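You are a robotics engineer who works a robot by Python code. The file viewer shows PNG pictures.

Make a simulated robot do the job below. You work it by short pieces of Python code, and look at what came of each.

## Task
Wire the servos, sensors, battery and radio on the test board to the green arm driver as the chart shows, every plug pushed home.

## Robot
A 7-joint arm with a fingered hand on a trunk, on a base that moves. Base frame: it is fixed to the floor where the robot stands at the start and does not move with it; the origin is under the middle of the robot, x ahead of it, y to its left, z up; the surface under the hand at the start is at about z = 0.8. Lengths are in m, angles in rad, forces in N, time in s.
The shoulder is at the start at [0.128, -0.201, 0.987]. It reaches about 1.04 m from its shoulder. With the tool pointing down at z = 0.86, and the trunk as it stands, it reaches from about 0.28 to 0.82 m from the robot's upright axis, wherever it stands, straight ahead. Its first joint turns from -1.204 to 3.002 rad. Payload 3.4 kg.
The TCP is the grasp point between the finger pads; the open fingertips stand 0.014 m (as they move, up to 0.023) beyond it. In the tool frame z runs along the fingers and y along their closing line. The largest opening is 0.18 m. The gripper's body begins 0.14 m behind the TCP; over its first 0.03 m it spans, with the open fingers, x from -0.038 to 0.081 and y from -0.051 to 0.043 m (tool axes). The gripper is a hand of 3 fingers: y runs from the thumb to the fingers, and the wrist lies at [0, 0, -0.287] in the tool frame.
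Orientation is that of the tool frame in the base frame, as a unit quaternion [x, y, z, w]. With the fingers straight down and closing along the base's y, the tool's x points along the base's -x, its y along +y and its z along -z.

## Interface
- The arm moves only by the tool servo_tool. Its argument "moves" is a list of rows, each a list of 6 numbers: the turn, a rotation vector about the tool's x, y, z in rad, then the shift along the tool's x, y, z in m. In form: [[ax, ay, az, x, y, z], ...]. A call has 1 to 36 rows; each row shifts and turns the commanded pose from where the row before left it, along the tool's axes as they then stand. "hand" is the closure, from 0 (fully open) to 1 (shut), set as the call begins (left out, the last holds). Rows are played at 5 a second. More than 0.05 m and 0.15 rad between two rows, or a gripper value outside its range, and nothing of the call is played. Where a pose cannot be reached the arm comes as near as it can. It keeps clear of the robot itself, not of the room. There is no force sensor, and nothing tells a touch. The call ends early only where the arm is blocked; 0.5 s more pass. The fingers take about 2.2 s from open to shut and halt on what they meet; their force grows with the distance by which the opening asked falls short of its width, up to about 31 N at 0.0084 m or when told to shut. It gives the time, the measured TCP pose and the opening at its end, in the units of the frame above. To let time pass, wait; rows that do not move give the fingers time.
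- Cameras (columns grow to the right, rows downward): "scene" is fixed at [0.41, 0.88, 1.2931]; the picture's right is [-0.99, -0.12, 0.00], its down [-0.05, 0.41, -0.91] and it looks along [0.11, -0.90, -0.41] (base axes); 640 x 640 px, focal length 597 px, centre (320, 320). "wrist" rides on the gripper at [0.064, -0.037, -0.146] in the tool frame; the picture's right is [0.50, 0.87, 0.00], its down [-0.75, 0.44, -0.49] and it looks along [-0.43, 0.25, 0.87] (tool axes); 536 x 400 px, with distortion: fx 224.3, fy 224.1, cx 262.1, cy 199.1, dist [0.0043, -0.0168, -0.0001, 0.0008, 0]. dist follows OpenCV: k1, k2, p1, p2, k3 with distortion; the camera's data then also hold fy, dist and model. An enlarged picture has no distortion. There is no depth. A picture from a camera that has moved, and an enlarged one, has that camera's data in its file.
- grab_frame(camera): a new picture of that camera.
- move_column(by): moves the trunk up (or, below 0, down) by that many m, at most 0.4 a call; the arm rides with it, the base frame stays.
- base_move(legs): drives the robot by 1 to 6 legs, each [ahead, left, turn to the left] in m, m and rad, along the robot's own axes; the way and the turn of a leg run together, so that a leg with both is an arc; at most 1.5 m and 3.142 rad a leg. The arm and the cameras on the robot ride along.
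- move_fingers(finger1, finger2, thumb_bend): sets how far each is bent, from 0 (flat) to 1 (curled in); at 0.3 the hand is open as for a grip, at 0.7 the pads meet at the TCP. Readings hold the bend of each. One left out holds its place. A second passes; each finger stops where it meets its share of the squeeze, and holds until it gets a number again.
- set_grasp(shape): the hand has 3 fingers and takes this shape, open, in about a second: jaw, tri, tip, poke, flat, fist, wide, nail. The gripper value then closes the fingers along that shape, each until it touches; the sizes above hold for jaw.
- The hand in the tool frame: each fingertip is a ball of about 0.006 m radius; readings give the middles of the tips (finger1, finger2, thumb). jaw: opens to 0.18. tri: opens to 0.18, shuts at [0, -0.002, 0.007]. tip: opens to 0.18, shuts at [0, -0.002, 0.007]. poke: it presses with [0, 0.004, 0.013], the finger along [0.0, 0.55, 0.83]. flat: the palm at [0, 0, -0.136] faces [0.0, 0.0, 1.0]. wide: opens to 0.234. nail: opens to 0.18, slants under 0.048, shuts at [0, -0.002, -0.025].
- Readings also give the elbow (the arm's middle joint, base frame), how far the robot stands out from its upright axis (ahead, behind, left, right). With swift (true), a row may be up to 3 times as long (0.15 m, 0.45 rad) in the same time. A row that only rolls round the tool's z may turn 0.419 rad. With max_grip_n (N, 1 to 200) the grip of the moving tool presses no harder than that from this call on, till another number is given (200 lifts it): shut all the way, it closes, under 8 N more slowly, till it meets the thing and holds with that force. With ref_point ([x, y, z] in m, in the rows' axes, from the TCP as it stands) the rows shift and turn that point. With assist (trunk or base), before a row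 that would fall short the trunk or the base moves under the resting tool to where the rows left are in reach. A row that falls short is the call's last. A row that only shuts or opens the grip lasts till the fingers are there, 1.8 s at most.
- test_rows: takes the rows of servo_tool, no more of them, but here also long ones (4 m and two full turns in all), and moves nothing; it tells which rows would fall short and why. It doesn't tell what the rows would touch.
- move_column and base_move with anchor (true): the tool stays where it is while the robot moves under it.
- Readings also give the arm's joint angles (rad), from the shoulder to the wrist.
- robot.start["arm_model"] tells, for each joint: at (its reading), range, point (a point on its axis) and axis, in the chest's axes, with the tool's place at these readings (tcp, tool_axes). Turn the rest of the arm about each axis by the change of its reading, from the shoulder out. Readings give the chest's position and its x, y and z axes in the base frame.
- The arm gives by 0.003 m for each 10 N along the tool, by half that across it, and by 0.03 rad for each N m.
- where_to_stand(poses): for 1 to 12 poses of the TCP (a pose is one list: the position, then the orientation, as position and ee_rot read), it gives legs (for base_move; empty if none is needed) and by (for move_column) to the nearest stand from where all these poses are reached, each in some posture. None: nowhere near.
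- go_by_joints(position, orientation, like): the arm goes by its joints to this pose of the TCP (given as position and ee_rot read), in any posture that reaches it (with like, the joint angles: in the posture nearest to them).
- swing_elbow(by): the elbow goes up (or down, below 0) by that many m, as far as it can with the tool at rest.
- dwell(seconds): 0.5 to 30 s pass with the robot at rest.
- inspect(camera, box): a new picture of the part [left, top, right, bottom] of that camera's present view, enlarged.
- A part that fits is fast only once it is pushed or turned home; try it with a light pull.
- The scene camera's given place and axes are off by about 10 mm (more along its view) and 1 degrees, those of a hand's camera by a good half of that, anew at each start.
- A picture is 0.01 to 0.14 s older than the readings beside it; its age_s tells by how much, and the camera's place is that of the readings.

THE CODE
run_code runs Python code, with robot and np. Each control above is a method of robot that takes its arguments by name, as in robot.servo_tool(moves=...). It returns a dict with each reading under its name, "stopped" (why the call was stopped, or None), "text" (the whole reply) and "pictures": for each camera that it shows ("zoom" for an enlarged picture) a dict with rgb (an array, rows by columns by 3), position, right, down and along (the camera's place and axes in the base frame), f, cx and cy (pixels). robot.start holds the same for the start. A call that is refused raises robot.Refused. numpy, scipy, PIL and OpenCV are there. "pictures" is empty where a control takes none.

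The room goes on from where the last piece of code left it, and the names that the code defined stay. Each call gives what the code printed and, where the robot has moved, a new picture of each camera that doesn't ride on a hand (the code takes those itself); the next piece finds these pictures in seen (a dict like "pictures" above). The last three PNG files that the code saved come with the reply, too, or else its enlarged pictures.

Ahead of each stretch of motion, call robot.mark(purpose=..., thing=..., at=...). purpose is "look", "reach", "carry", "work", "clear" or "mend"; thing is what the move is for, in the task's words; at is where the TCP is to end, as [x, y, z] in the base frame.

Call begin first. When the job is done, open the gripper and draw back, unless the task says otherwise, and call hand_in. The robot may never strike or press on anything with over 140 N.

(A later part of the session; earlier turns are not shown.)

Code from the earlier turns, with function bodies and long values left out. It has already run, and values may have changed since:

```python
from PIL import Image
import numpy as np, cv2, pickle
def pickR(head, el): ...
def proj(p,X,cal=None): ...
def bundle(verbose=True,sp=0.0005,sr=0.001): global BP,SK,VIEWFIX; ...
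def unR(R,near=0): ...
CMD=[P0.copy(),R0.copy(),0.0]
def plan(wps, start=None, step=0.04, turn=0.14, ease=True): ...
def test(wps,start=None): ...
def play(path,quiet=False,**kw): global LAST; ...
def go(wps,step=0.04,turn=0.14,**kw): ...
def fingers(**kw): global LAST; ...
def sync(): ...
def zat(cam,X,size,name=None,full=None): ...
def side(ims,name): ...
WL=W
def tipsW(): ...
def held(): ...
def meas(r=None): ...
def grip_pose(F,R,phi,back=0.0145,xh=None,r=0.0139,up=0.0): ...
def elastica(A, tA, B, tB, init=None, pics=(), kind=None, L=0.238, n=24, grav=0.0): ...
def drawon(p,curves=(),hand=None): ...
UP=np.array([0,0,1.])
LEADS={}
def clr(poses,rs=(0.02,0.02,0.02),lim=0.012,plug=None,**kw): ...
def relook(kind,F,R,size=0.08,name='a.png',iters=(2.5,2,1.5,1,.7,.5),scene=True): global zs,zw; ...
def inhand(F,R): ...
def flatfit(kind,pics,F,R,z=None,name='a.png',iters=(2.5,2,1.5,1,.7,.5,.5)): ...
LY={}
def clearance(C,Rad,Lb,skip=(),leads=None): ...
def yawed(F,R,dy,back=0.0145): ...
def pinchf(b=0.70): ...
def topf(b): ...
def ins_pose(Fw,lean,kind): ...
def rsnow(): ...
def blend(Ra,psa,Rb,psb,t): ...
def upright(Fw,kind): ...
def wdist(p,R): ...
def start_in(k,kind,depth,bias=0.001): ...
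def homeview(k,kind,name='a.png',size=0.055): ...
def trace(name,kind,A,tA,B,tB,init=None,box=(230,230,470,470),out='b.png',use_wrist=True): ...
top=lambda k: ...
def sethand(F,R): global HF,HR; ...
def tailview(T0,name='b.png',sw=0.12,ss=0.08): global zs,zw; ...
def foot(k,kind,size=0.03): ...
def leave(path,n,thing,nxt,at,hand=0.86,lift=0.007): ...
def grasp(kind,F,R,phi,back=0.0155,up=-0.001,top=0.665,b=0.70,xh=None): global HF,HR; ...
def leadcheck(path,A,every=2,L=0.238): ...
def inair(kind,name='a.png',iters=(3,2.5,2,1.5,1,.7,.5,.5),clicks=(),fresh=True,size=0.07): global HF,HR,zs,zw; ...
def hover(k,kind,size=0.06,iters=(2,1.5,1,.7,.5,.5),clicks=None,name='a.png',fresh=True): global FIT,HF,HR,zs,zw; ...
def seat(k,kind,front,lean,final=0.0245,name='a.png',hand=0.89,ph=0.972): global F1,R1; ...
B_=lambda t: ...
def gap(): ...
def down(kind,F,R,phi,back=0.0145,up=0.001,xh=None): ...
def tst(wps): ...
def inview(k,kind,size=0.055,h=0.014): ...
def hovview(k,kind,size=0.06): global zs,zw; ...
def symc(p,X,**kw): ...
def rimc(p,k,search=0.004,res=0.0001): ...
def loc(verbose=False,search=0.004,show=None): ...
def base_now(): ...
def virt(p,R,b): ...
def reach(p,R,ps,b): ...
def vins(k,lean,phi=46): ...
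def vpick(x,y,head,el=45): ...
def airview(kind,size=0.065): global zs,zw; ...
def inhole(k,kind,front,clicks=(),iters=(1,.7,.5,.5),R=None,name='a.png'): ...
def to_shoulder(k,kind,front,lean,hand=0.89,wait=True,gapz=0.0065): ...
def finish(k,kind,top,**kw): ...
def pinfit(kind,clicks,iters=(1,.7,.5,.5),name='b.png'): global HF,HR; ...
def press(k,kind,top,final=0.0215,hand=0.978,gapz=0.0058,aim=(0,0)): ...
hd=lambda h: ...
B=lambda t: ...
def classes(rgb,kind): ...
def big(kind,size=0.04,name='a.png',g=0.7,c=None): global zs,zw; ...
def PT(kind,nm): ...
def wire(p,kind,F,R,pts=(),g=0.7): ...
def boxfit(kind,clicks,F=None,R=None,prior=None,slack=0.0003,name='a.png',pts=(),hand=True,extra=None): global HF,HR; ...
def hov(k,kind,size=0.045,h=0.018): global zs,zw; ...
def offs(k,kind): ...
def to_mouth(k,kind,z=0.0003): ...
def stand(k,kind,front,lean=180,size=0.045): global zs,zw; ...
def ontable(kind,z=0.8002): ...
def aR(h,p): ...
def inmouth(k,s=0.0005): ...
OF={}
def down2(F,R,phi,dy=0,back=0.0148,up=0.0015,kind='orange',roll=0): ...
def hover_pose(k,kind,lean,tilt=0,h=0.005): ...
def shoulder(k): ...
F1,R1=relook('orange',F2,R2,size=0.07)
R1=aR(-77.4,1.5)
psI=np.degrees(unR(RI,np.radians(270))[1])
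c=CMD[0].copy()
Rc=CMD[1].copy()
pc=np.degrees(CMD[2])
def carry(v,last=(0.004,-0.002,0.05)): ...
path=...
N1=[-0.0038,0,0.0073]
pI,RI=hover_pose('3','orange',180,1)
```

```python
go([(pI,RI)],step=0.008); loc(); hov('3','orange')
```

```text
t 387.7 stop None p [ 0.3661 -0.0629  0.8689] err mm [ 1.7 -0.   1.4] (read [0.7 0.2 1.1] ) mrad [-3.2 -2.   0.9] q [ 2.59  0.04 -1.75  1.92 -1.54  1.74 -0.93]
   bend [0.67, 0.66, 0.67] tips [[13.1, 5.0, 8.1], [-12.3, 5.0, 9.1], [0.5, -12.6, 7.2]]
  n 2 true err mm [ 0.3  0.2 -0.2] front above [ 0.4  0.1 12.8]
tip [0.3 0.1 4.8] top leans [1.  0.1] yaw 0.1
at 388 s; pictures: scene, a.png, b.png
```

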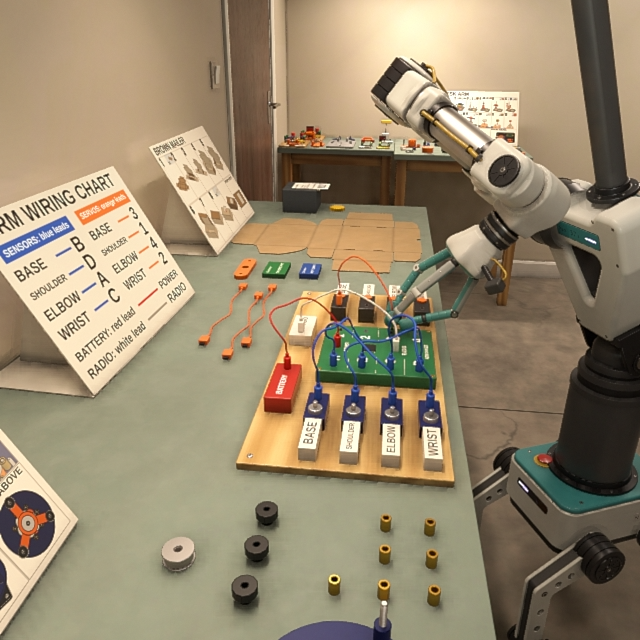

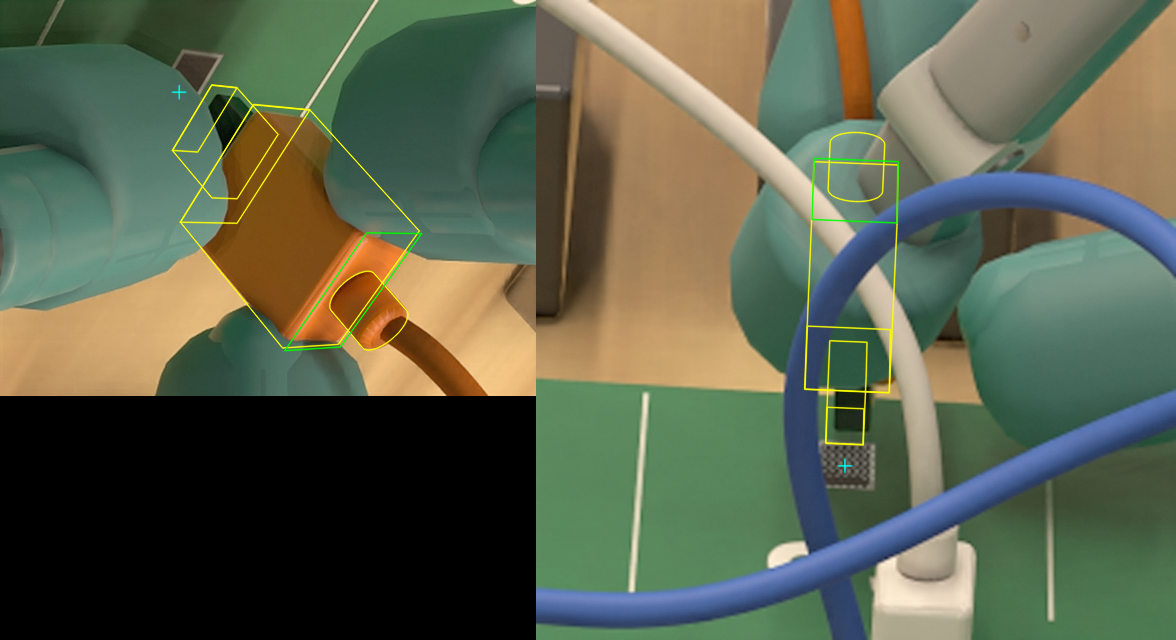

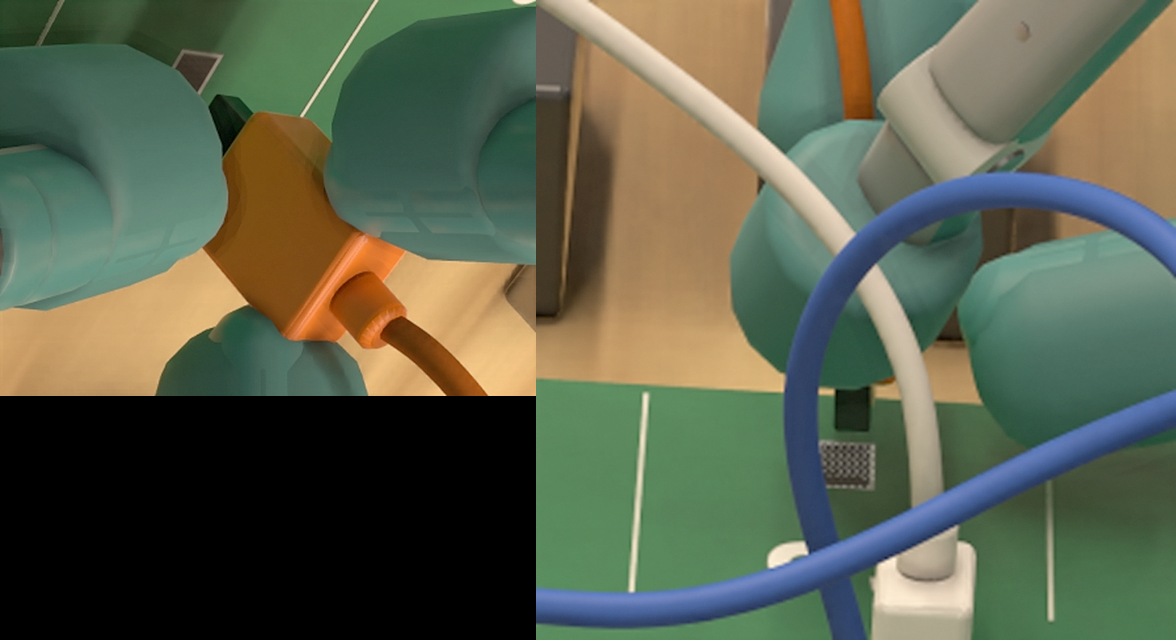

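```python
F6,R6=boxfit('orange',[('w','ft1',(256,112)),('w','fb1',(305,118)),('w','rt1',(361,232)),('w','rt2',(286,338)),('w','rb2',(338,340)),('w','B',(386,331)),('w',N1,(224,96)),('s',N1,(316.5,431)),('s',N1,(316.5,431)),('s','ft1',(358,382)),('s',[0,0,-0.028],(322,120))],name='c.png')
offs('3','orange')
robot.mark(purpose='work',thing='orange plug into socket 3',at=(SK['3']+[0,0,0.033]).tolist())
to_mouth('3','orange',z=0.0)
```

```text
res mm [0.3 0.4 0.5 1.  0.3 0.2 0.3 0.1 0.1 0.3 0.3] off [-0.1 -0.1  0.3] F [ 0.3759 -0.0642  0.8475] head -172.5 pitch 88.0 x [-0.018 -1.     0.005]
phi 43.4 skew 3.3 pinch side/up/back [ 0.6  2.4 16.6] x axis [-1.    0.01  0.09]
roll -7.4
tip [-0.4  0.1  5.2] top leans [1.8 0.2] yaw 0.4
t 388.6 stop None p [ 0.3655 -0.0635  0.8631] err mm [ 0.4 -0.7  0.9] (read [-1.1  0.3  0.7] ) mrad [-1.9 -0.4 -0.6] q [ 2.58  0.04 -1.76  1.92 -1.54  1.74 -0.92]
   bend [0.67, 0.66, 0.67] tips [[13.1, 5.0, 8.1], [-12.3, 5.0, 9.1], [0.5, -12.6, 7.2]]
  n 3 true err mm [-0.8 -0.4  0.5] front above [-0.6 -0.4  8.5]
tip [-0.9 -0.5  0.5] top leans [1.9 0.4] yaw 0.5
at 389 s; pictures: scene, c.png, a.png, b.png
```

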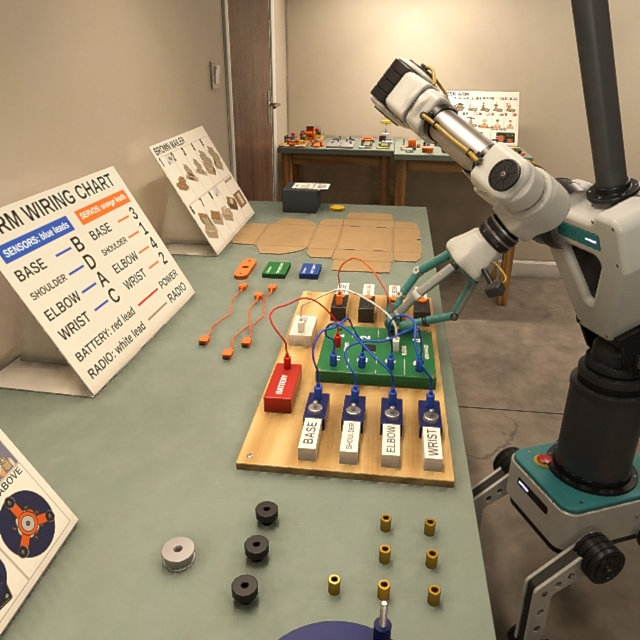

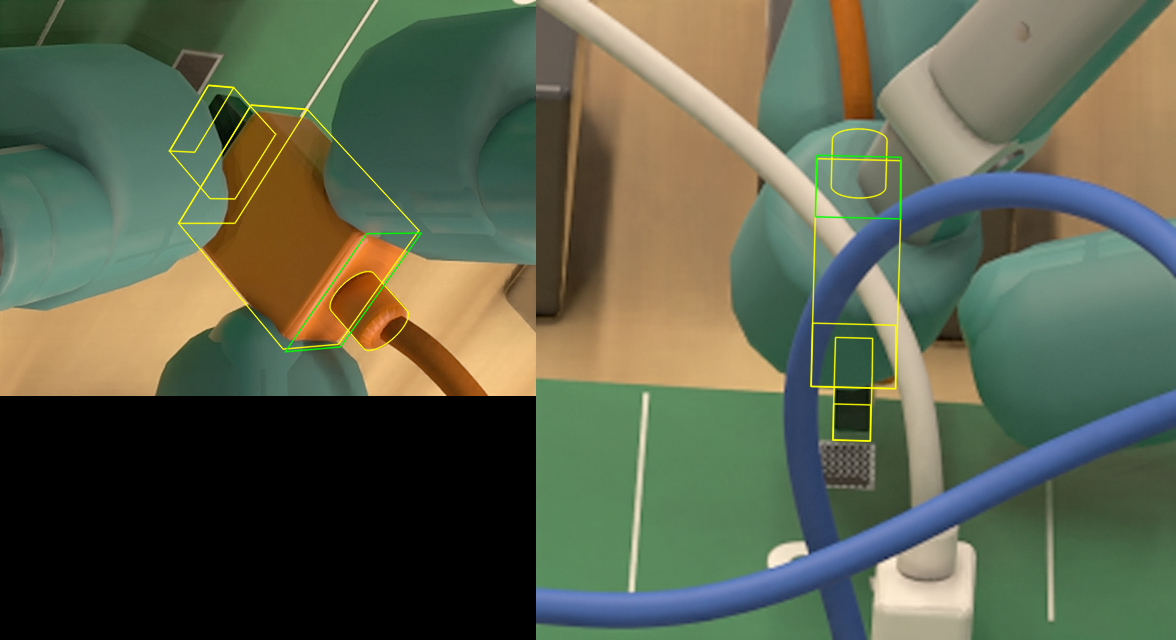

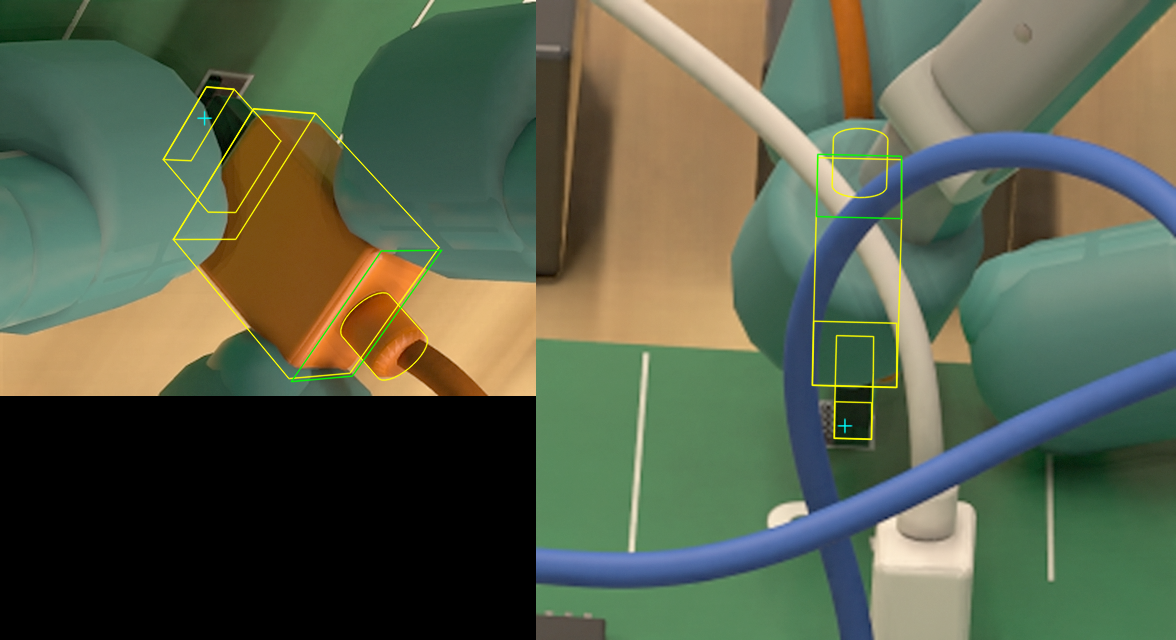

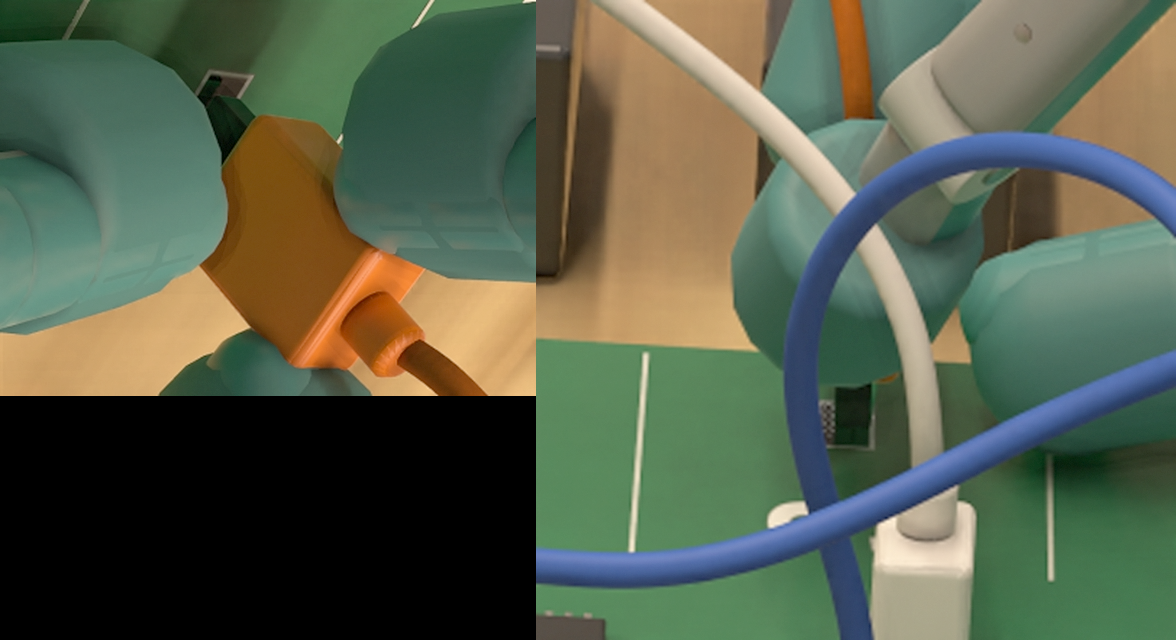

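```python
def push_in(k,kind,dx,dy,depth=0.0062,first=0.0007,bias=(0.0003,0)):
    c=CMD[0].copy(); R=CMD[1]; ps=CMD[2]
    play([(c+[dx,dy,-first],R,ps),(c+[dx,dy,-first-0.0018],R,ps),(c+[dx+bias[0]/2,dy+bias[1]/2,-(first+0.0018+depth)/2],R,ps),(c+[dx+bias[0],dy+bias[1],-depth],R,ps)]); loc(); hov(k,kind,size=0.04,h=0.012); print(gap())
push_in('3','orange',0.001,0.0004)
```

```text
t 389.8 stop None p [ 0.3656 -0.0636  0.8585] err mm [-0.7 -1.2  2.5] (read [ 0.7 -0.   1.4] ) mrad [-2.7  1.1 -0.5] q [ 2.58  0.04 -1.76  1.92 -1.55  1.74 -0.92]
   bend [0.66, 0.66, 0.67] tips [[12.7, 6.0, 9.2], [-12.7, 6.9, 10.0], [0.5, -12.6, 7.2]]
  n 3 true err mm [-0.9 -0.1  2.5] front above [0.6 0.3 4.2]
tip [ 0.4  0.3 -3.7] top leans [1.9 0.4] yaw 0.4
0.025428527287281108
at 390 s; pictures: scene, a.png, b.png
```

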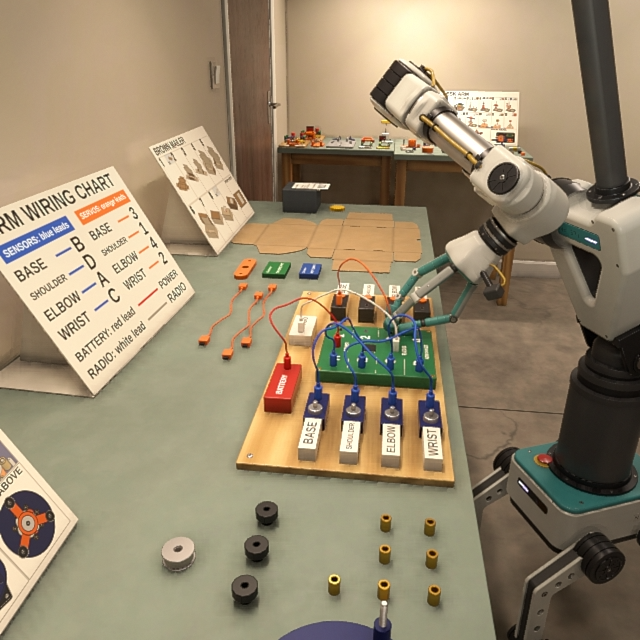

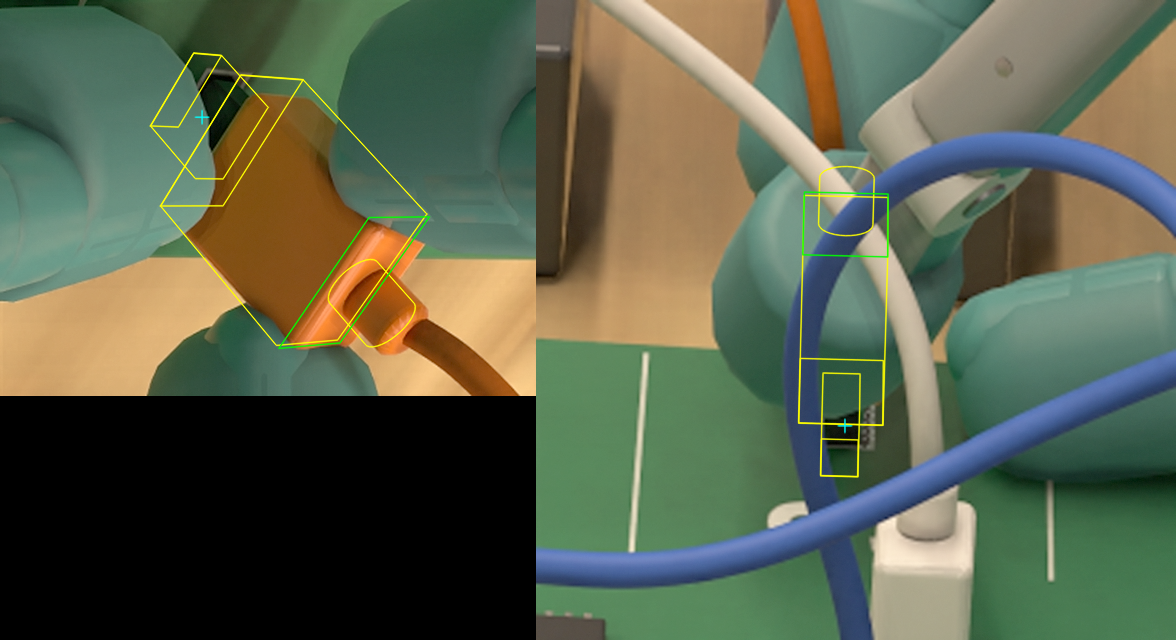

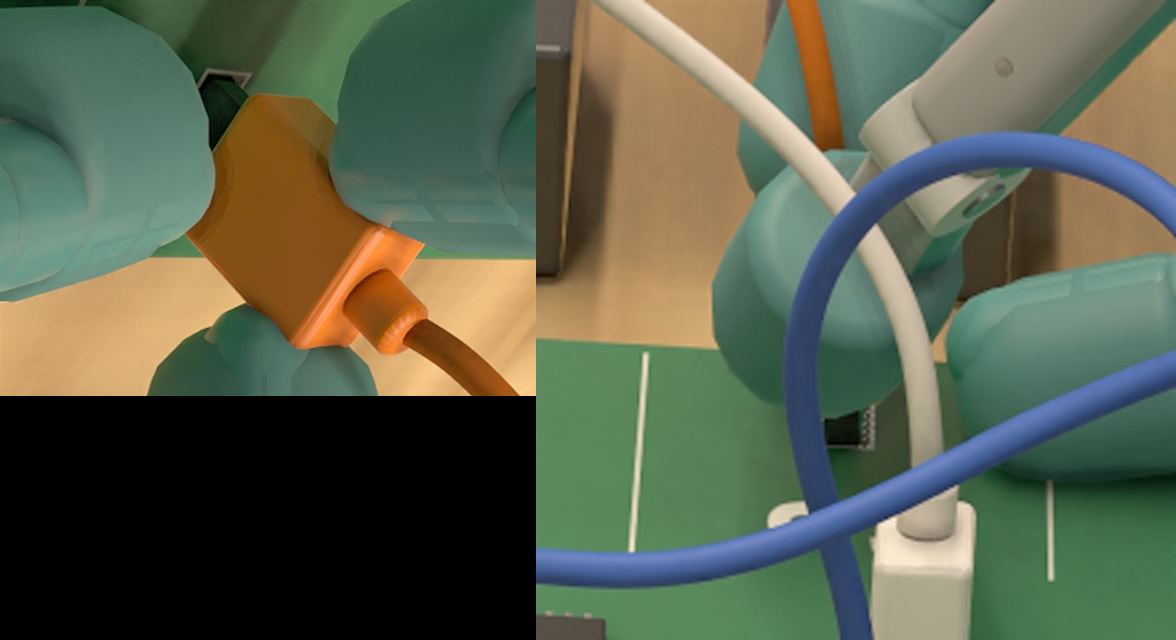

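```python
Fs=SK['3']+[0,0,0.0055]
F6,R6=boxfit('orange',[('w','ft1',(252,95)),('w','fb1',(309,97)),('w','rt1',(378,225)),('w','rt2',(298,348)),('w','rb2',(348,346)),('w','B',(413,337)),('s',[0,0,-0.028],(293,148))],F=Fs,R=held()[1],prior=inmouth('3',0.0004),name='c.png')
offs('3','orange'); print((F6-SK['3'])*1e3, np.round((tipsW()-F6)@R6*1e3,1))
```

```text
res mm [0.3 0.4 0.8 0.6 0.2 0.7 0.2] off [ 0.1  0.  -0.1] F [ 0.3768 -0.0645  0.8399] head -167.8 pitch 84.6 x [-0.037 -0.999  0.023]
phi 46.6 skew 2.4 pinch side/up/back [ 0.4  1.8 15.7] x axis [-1.    0.    0.06]
roll -5.0
tip [ 0.1 -0.2 -2.6] top leans [5.2 1.1] yaw -0.8
[ 0.8024 -0.0607  5.4452] [[-13.3   1.6 -15.1]
 [ 12.1   1.7 -16.2]
 [ -1.3  16.5  -3.4]]
at 390 s; pictures: c.png
```

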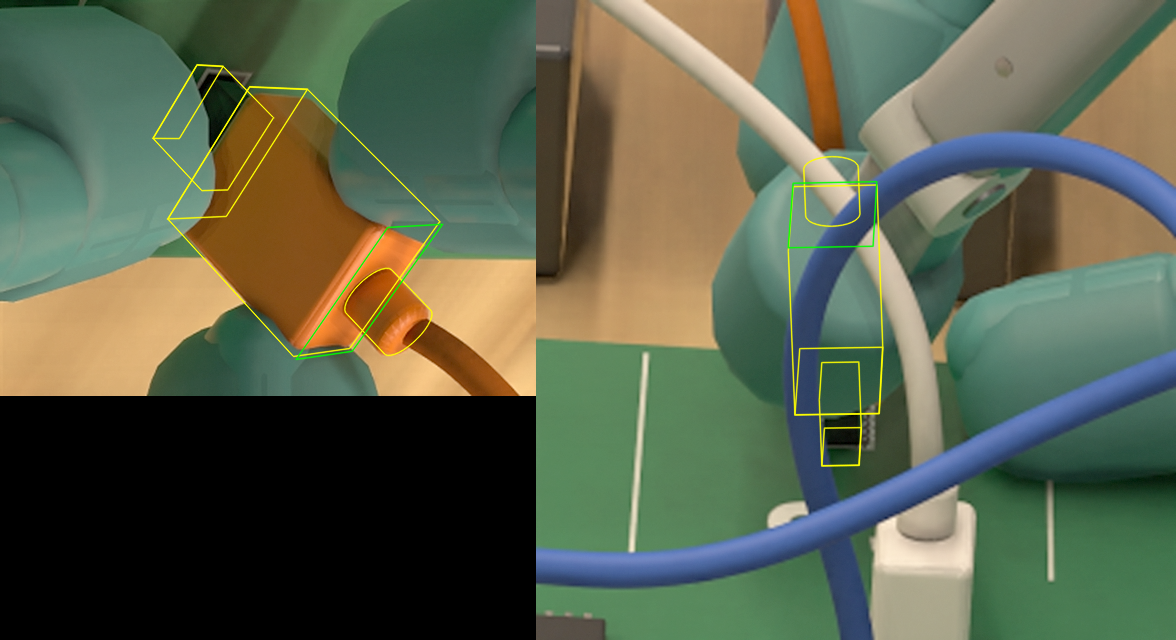

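```python
to_shoulder('3','orange',0.0062,174,hand=0.865); loc(); Fs,Rs=stand('3','orange',0.0056,180)
```

```text
t 391.9 stop None p [ 0.3759 -0.0646  0.8749] err mm [-0.1 -0.2  0.8] (read [-0.5  0.4  1.6] ) mrad [ 1.7 -1.  -1.3] q [ 2.35  0.39 -1.61  1.66 -1.2   1.64 -1.36]
   bend [0.65, 0.64, 0.64] tips [[16.3, 10.0, 7.0], [-16.1, 10.5, 8.4], [0.0, -18.6, 6.4]]
  n 4 true err mm [-0.9 -0.1  0.3] front above [-4.6  0.6 18.4]
at 392 s; pictures: scene, a.png, b.png
```

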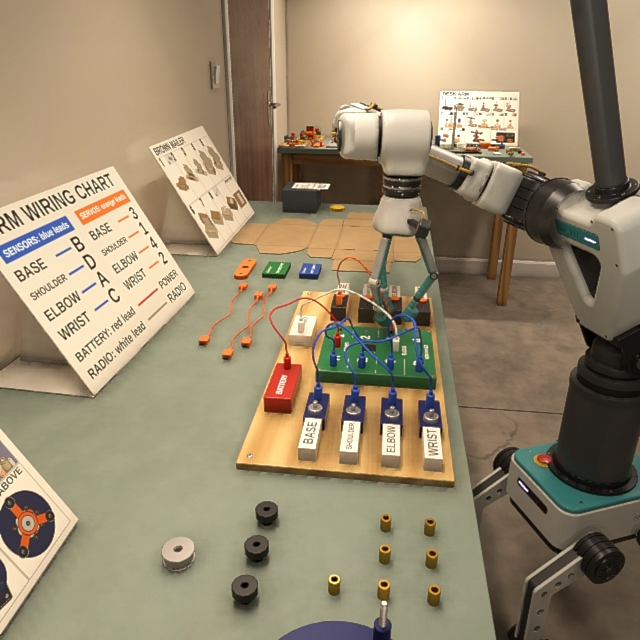

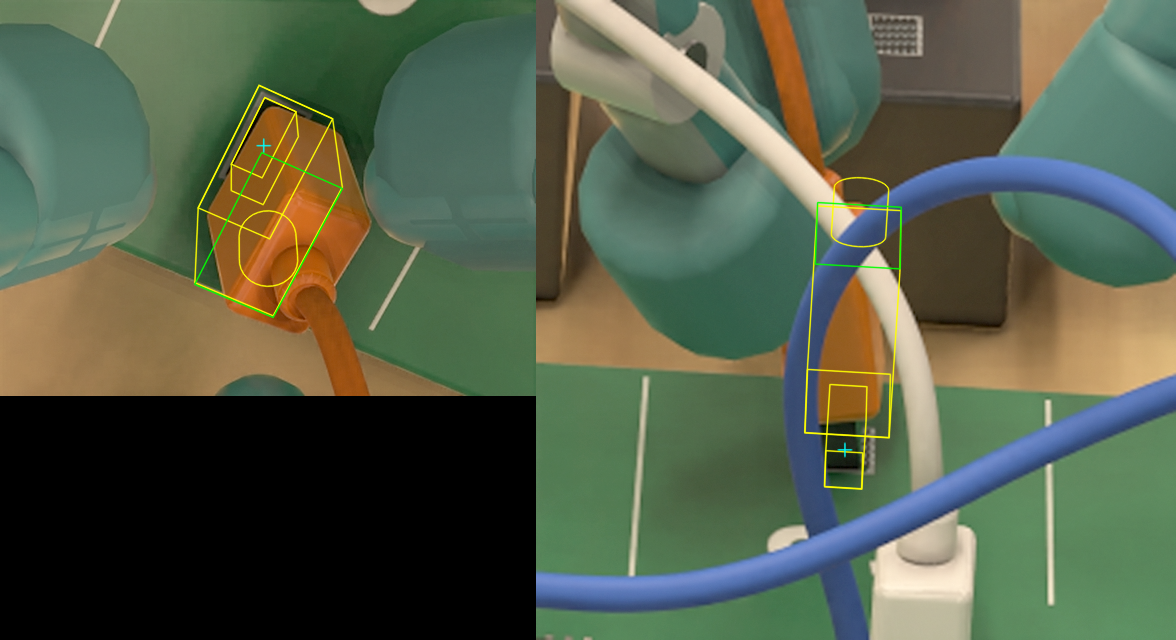

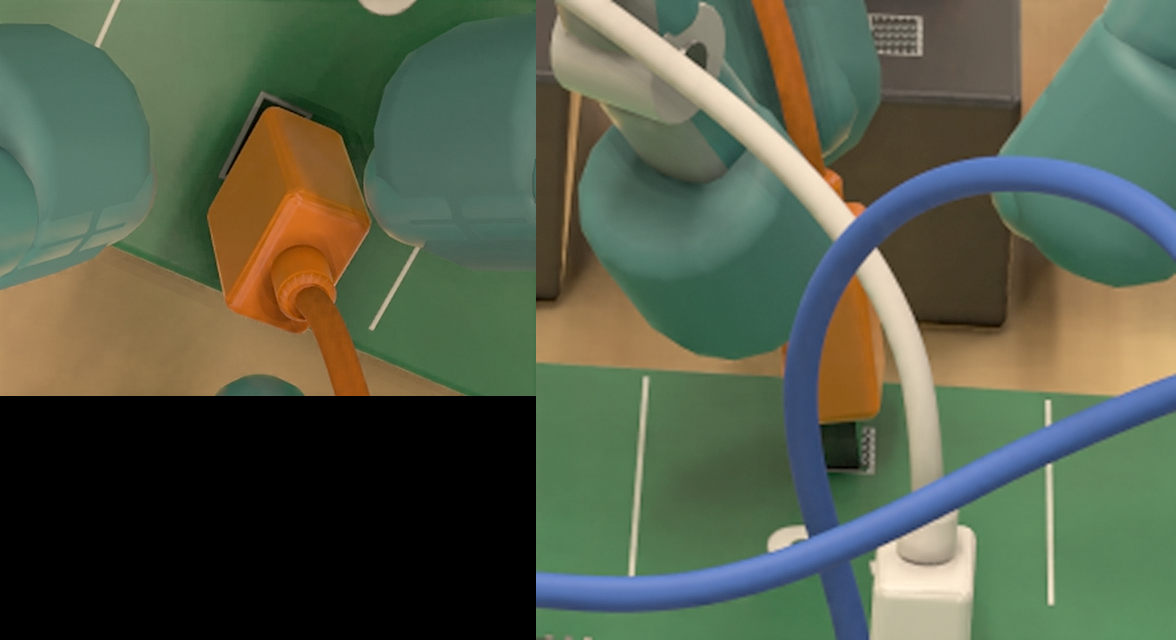

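```python
F6,R6=boxfit('orange',[('w','ft1',(270,107)),('w','ft2',(207,213)),('w','fb1',(339,134)),('w','rt1',(299,192)),('w','rt2',(226,302)),('w','rb1',(371,222)),('w','rb2',(305,333)),('w','B',(309,299)),('s','ft1',(342,416)),('s','rt2',(325,204))],F=Fs,R=Rs,prior=inmouth('3'),hand=False)
sh=shoulder('3')
```

```text
res mm [0.5 0.2 0.5 0.1 1.  0.1 0.8 0.2 0.4 0.3] off [-0.2 -0.   0. ] F [ 0.377  -0.0648  0.8403] head 158.0 pitch 79.3 x [-0.066 -0.996 -0.059]
front [ 0.988  -0.4167  5.9097] shoulder [ 4.4307 -1.8068 25.562 ] tips [[10.8, 15.1, 33.0], [7.9, -17.2, 31.5], [-19.4, 1.9, 33.6]] tcp [-0.8828 -0.0883 39.9905]
at 392 s; pictures: a.png
```

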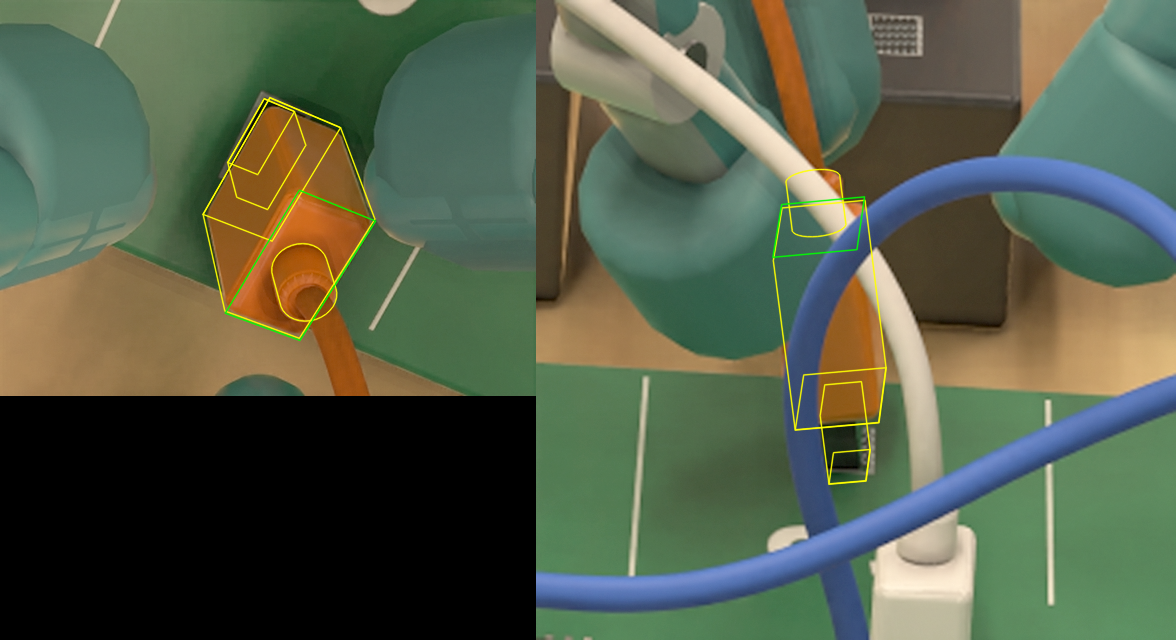

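```python
finish('3','orange',top=SK['3']+[0.0038,-0.0015,0.0268],final=0.0225,hand=0.978,aim=(0,0),gapz=0.0062)
```

```text
t 393.6 stop None p [ 0.3762 -0.0652  0.8664] err mm [ 0.2 -0.8  9.5] (read [ 0.4 -0.8 10.3] ) mrad [ 4.  -2.1 -3.2] q [ 2.33  0.39 -1.62  1.67 -1.22  1.63 -1.36]
   bend [0.7, 0.7, 0.69] tips [[5.8, 1.6, 6.1], [-5.9, 3.0, 5.8], [-0.1, -6.5, 5.4]]
  n 3 true err mm [-0.4  0.3  9.7] front above [-4.1  1.1 10.6]
tcp over socket [-0.4  0.3 32.2]
at 394 s; pictures: scene, a.png, c.png
```

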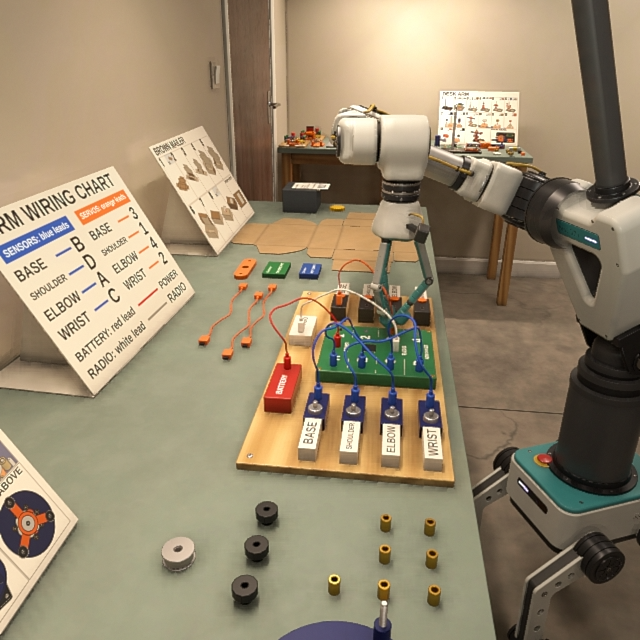

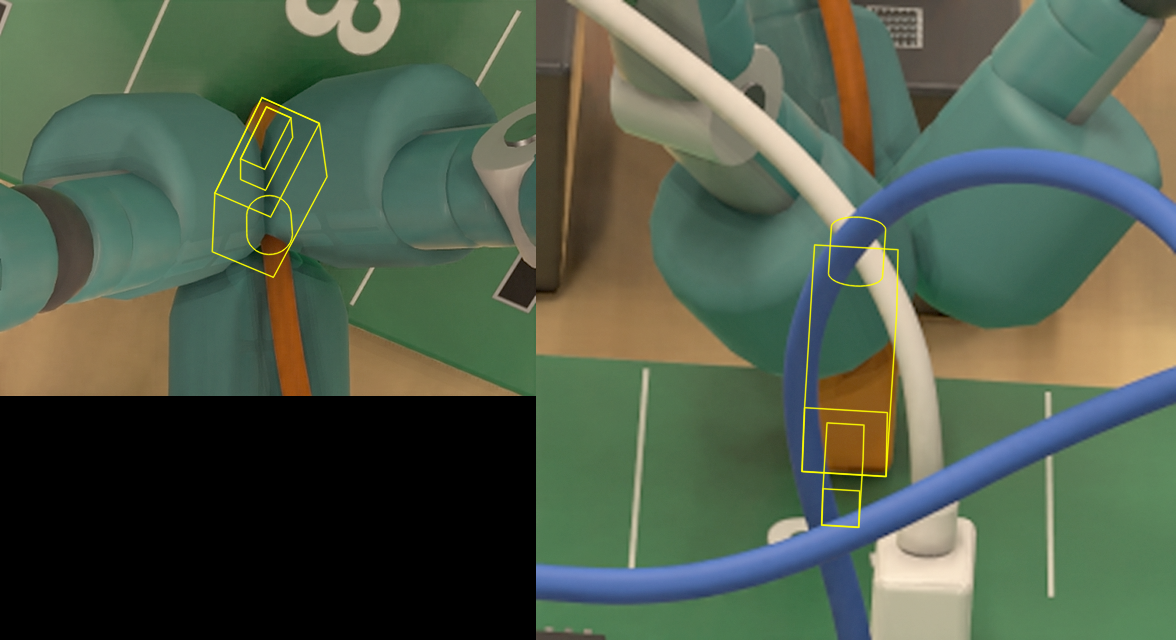

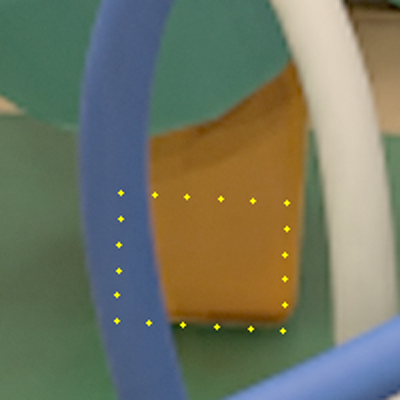

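```python
def topview(p,x0,x1,y0,y1,z,res=0.0004):
    xs=np.arange(x0,x1,res); ys=np.arange(y1,y0,-res); X,Y=np.meshgrid(xs,ys); U=proj(p,np.c_[X.ravel(),Y.ravel(),np.full(X.size,z)])-0.5
    im=cv2.remap(p['rgb'],U[:,0].reshape(X.shape).astype(np.float32),U[:,1].reshape(X.shape).astype(np.float32),cv2.INTER_CUBIC)
    for x in np.arange(np.ceil(x0*50)/50,x1,0.02): u=int((x-x0)/res); cv2.line(im,(u,0),(u,im.shape[0]),(255,255,255),1); cv2.putText(im,f'{x:.2f}',(u+2,12),0,0.4,(0,0,0))
    for y in np.arange(np.ceil(y0*50)/50,y1,0.02): v=int((y1-y)/res); cv2.line(im,(0,v),(im.shape[1],v),(255,255,255),1); cv2.putText(im,f'{y:.2f}',(0,v-2),0,0.4,(0,0,0))
    return im
z=zat('scene',np.array([0.655,-0.15,0.802]),0.22); Image.fromarray(topview(z,0.54,0.76,-0.38,0.03,0.802)).save('a.png')
zs2=zat('scene',np.array([0.43,-0.11,0.9]),0.22)
X=elastica(top('sBASE'),UP,top('3'),UP,pics=[WL,zs2],kind='orange'); LEADS['o1']=X
side([drawon(WL,[X]),drawon(zs2,[X])],'b.png'); print(X[::3].round(3))
```

```text
[[ 0.474 -0.163  0.868]
 [ 0.473 -0.161  0.898]
 [ 0.466 -0.149  0.923]
 [ 0.453 -0.128  0.94 ]
 [ 0.432 -0.109  0.944]
 [ 0.412 -0.089  0.934]
 [ 0.393 -0.077  0.914]
 [ 0.38  -0.068  0.889]
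 [ 0.376 -0.064  0.86 ]]
at 394 s; pictures: a.png, b.png
```

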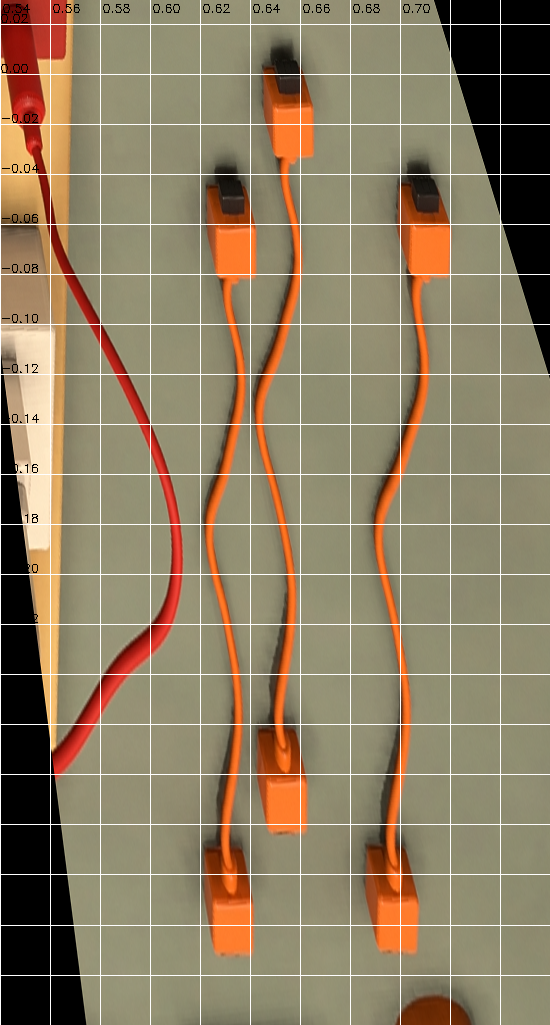

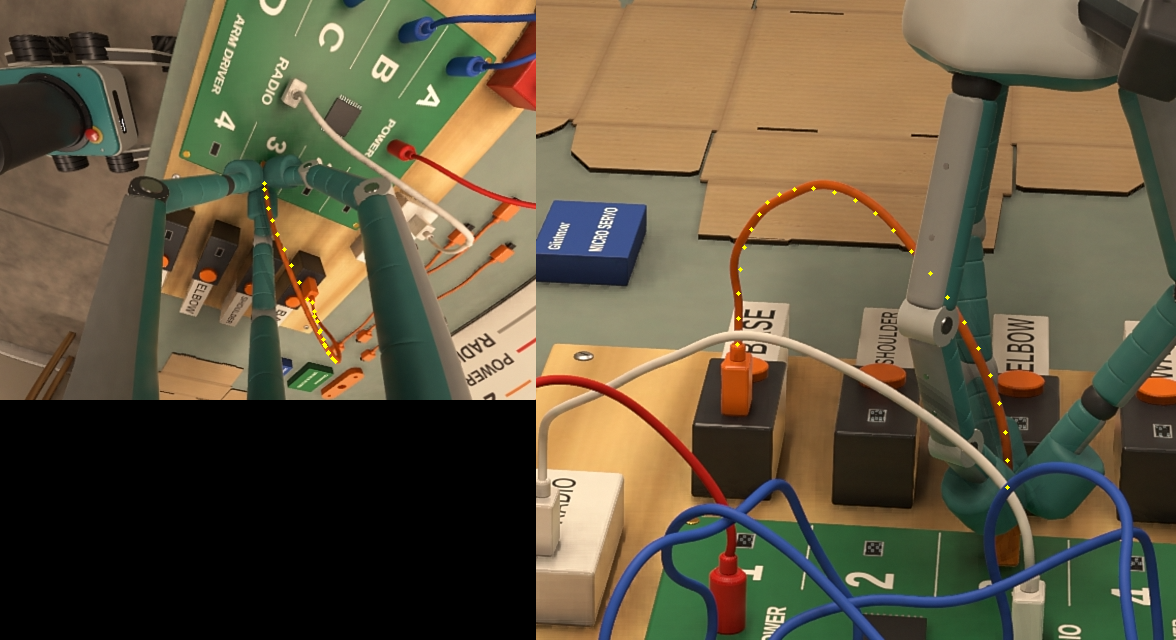

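```python
Fo,Ro=OF['o2n'][0]+[0,0.0005,0],hd(91.5); LY.pop('o2f')
LEADS['o3t']=np.array([[0.654,-0.03,0.802],[0.657,-0.06,0.802],[0.657,-0.085,0.802],[0.647,-0.115,0.802],[0.644,-0.14,0.802],[0.657,-0.21,0.802],[0.652,-0.26,0.802]])
pG,RG=grip_pose(Fo,Ro,44,back=0.0155,up=0.0012,r=0.0162); psG=np.degrees(unR(RG,np.pi)[1]); print(clr([(pG,RG)],rs=(0.0197,)*3,skip=('o2n',)))
def leavepath(pG,RG,psG,via,up=0.085,end=(0,0,0.022),step=0.033,turn=0.147):
    c=meas()[0]; Rv=CMD[1].copy(); ps0=CMD[2]
    wps=[(c+[0,0,0.03],Rv,np.degrees(ps0)),(c+[0.002,-0.002,up],Rv,np.degrees(ps0))]
    for p,t in via: wps.append((np.array(p),*blend(Rv,ps0,RG,np.radians(psG),t)))
    wps.append((pG+end,RG,psG)); path=plan(wps,start=(c+[0,0,0.005],Rv,ps0),step=step,turn=turn)
    print(len(path),test(wps+[(pG,RG,psG)]),clr(path[3:],rs=(0.0205,)*3),clr(path[:3],rs=(0.0205,)*3)); return path
path=leavepath(pG,RG,psG,[((0.45,-0.07,0.995),0.3),((0.60,-0.08,0.94),0.85)],up=0.092)
```

```text
{'table': (-1.5, 'f0.0', 0), 'lead o3t': (-0.4, 'f0.0', 0)}
17 (6, 'every row is in reach') {} {'lead white': (5.1, 'f0.1', 0), 'lead o1': (2.7, 'f1.0', 1)}
at 394 s; pictures: scene
```

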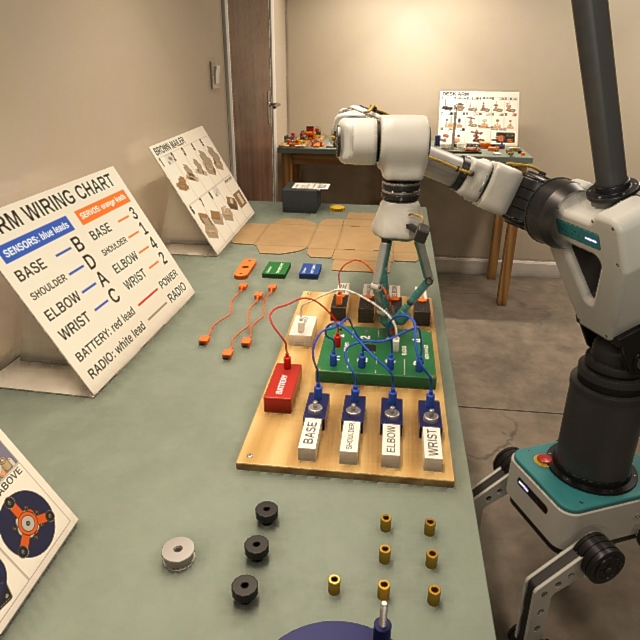

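```python
tgt=SK['sSH']
leave(path,3,'orange plug in socket 3','orange lead for the SHOULDER servo',pG,hand=0.855,lift=0.015)
F1,R1=relook('orange',Fo,Ro,size=0.07); Image.fromarray(foot('3','orange')).save('b.png')
```

```text
t 398.4 stop None p [ 0.63   -0.0643  0.8385] err mm [-1.2 -2.4 -0.1] (read [ 0.6 -0.4 -0.1] ) mrad [-6.2 -0.7 -1.6] q [ 1.98  0.83 -1.55  1.39 -1.03  1.   -0.79]
   bend [0.64, 0.64, 0.65] tips [[16.8, 9.8, 7.9], [-16.7, 10.4, 7.1], [0.2, -18.9, 7.3]]
  n 2 true err mm [-0.5 -1.5 -0.3] front above [208.7 116.2 -16.4]
F [ 0.6309 -0.0467  0.8049] moved [0.1 0.2 0.1] head 91.3 pitch down -0.7 x [-0.9995 -0.0232 -0.0235] off [-0.  -0.2  0.1] [65, 107]
at 398 s; pictures: scene, a.png, b.png
```

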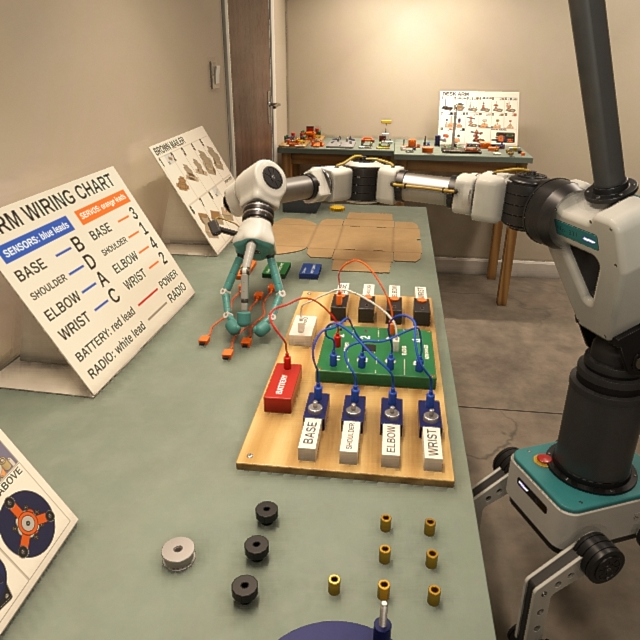

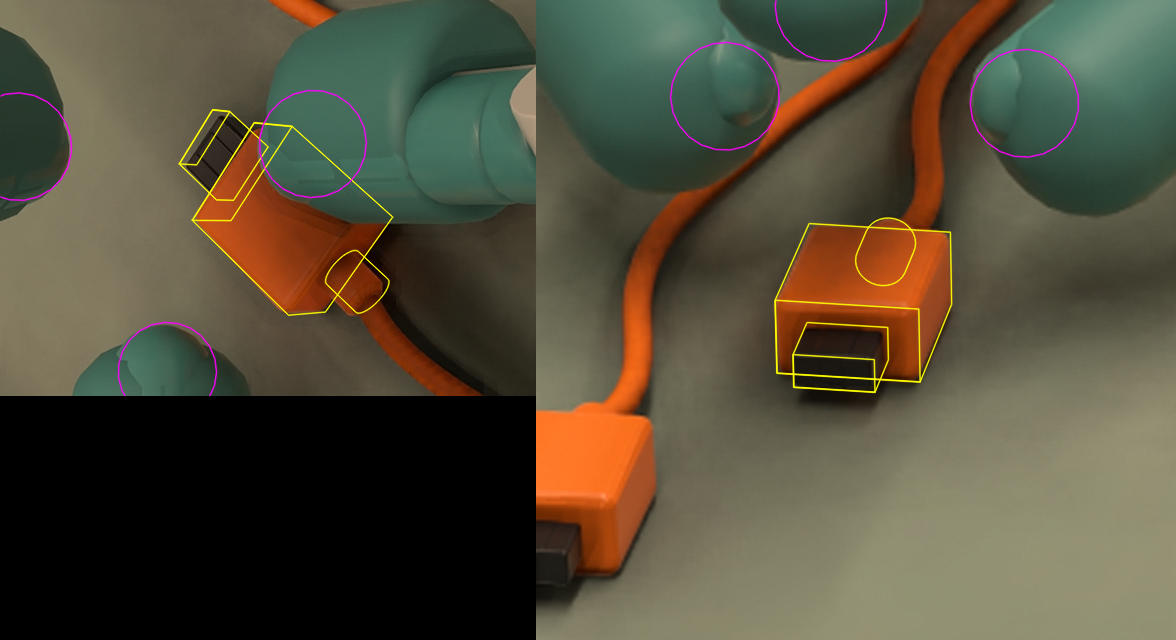

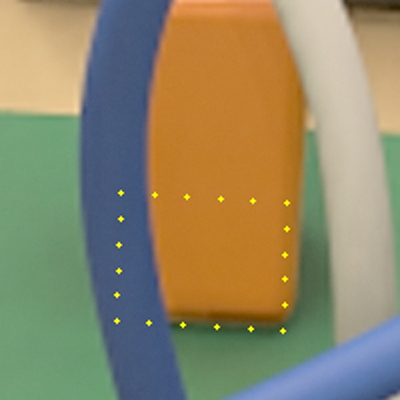

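```python
F1[2]=0.8048; R1=hd(91.3)
F2,R2=down2(F1,R1,44,back=0.016,up=0.0012)
```

```text
t 399.5 stop None p [ 0.6313 -0.0605  0.8181] err mm [0.  1.6 1.4] (read [0.2 1.5 2.2] ) mrad [1.5 2.8 2.5] q [ 1.94  0.83 -1.54  1.39 -1.03  0.97 -0.82]
   bend [0.64, 0.64, 0.65] tips [[17.6, 9.3, 6.9], [-16.9, 8.7, 7.1], [0.2, -18.9, 7.3]]
  n 2 true err mm [-0.1  1.4  1.3] front above [209.1 118.9 -36.8]
F [ 0.6305 -0.0465  0.8035] moved [-0.4  0.3 -1.3] head 92.2 pitch down 4.1 x [-0.9973 -0.0331  0.0651] off [ 0.2 -0.4  0.7] [118, 92]
to go mm [-0.3 -1.1 -2.6] tips z [0.8065 0.8068 0.8265] tips in plug frame [[-17.5, 2.9, -16.2], [17.0, 1.1, -15.2], [1.0, 23.2, 2.4]]
at 400 s; pictures: scene, a.png
```

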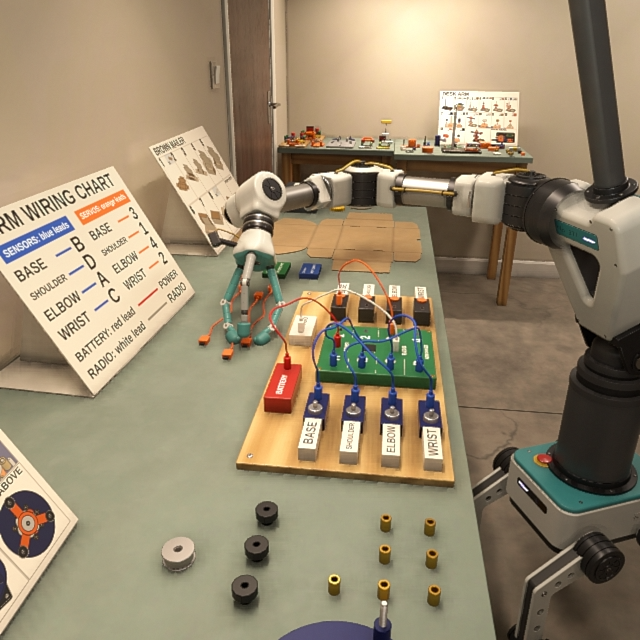

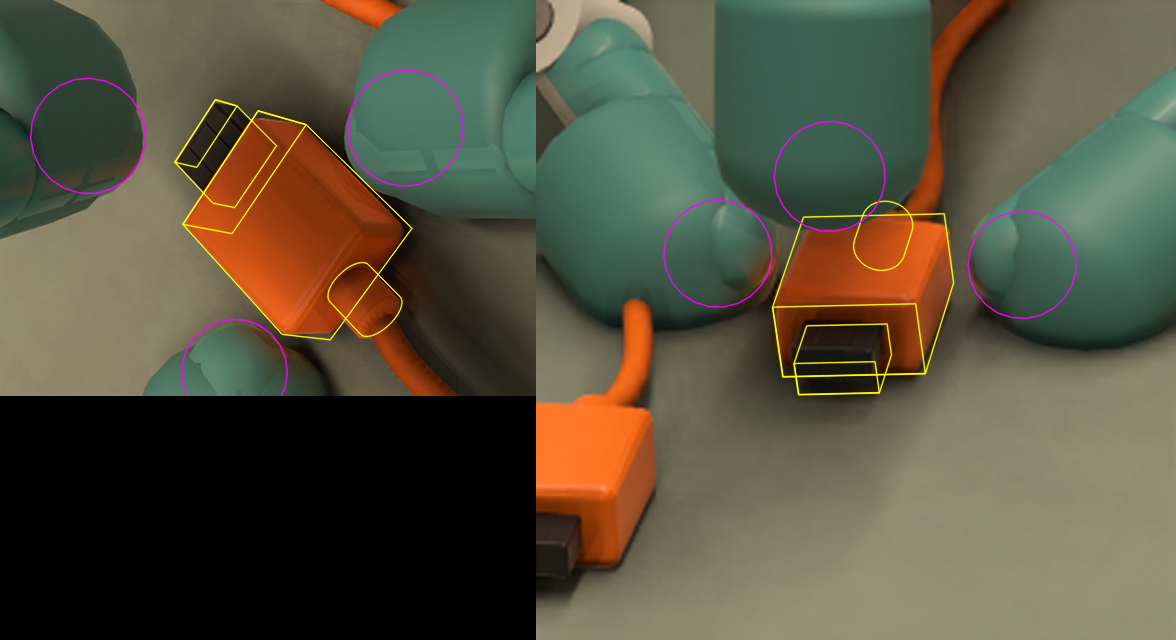

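```python
fingers(finger1=.688,finger2=.688,thumb_bend=.67); loc(); print(gap())
HF,HR=inhand(F1+0.002*R1[:,2],R1); big('orange',name='b.png'); print(np.round(tipsW(),4))
```

```text
t 400.5 stop None p [ 0.6318 -0.0619  0.8179] err mm [0.6 0.2 1.2] (read [0.2 1.2 0.2] ) mrad [2.8 1.2 4.5] q [ 1.94  0.83 -1.54  1.39 -1.03  0.96 -0.82]
   bend [0.66, 0.67, 0.67] tips [[12.5, 5.5, 9.3], [-12.1, 5.1, 10.0], [-0.1, -13.1, 6.7]]
  n 1 true err mm [1.3 0.8 0.6] front above [210.5 118.4 -37.4]
0.02461320783644424
phi 43.8 skew 0.2 pinch side/up/back [ 1.5  2.  13.3] x axis [-1. -0.  0.]
[[ 0.6449 -0.0581  0.8069]
 [ 0.6203 -0.0579  0.8067]
 [ 0.632  -0.0474  0.8221]]
at 401 s; pictures: scene, b.png
```

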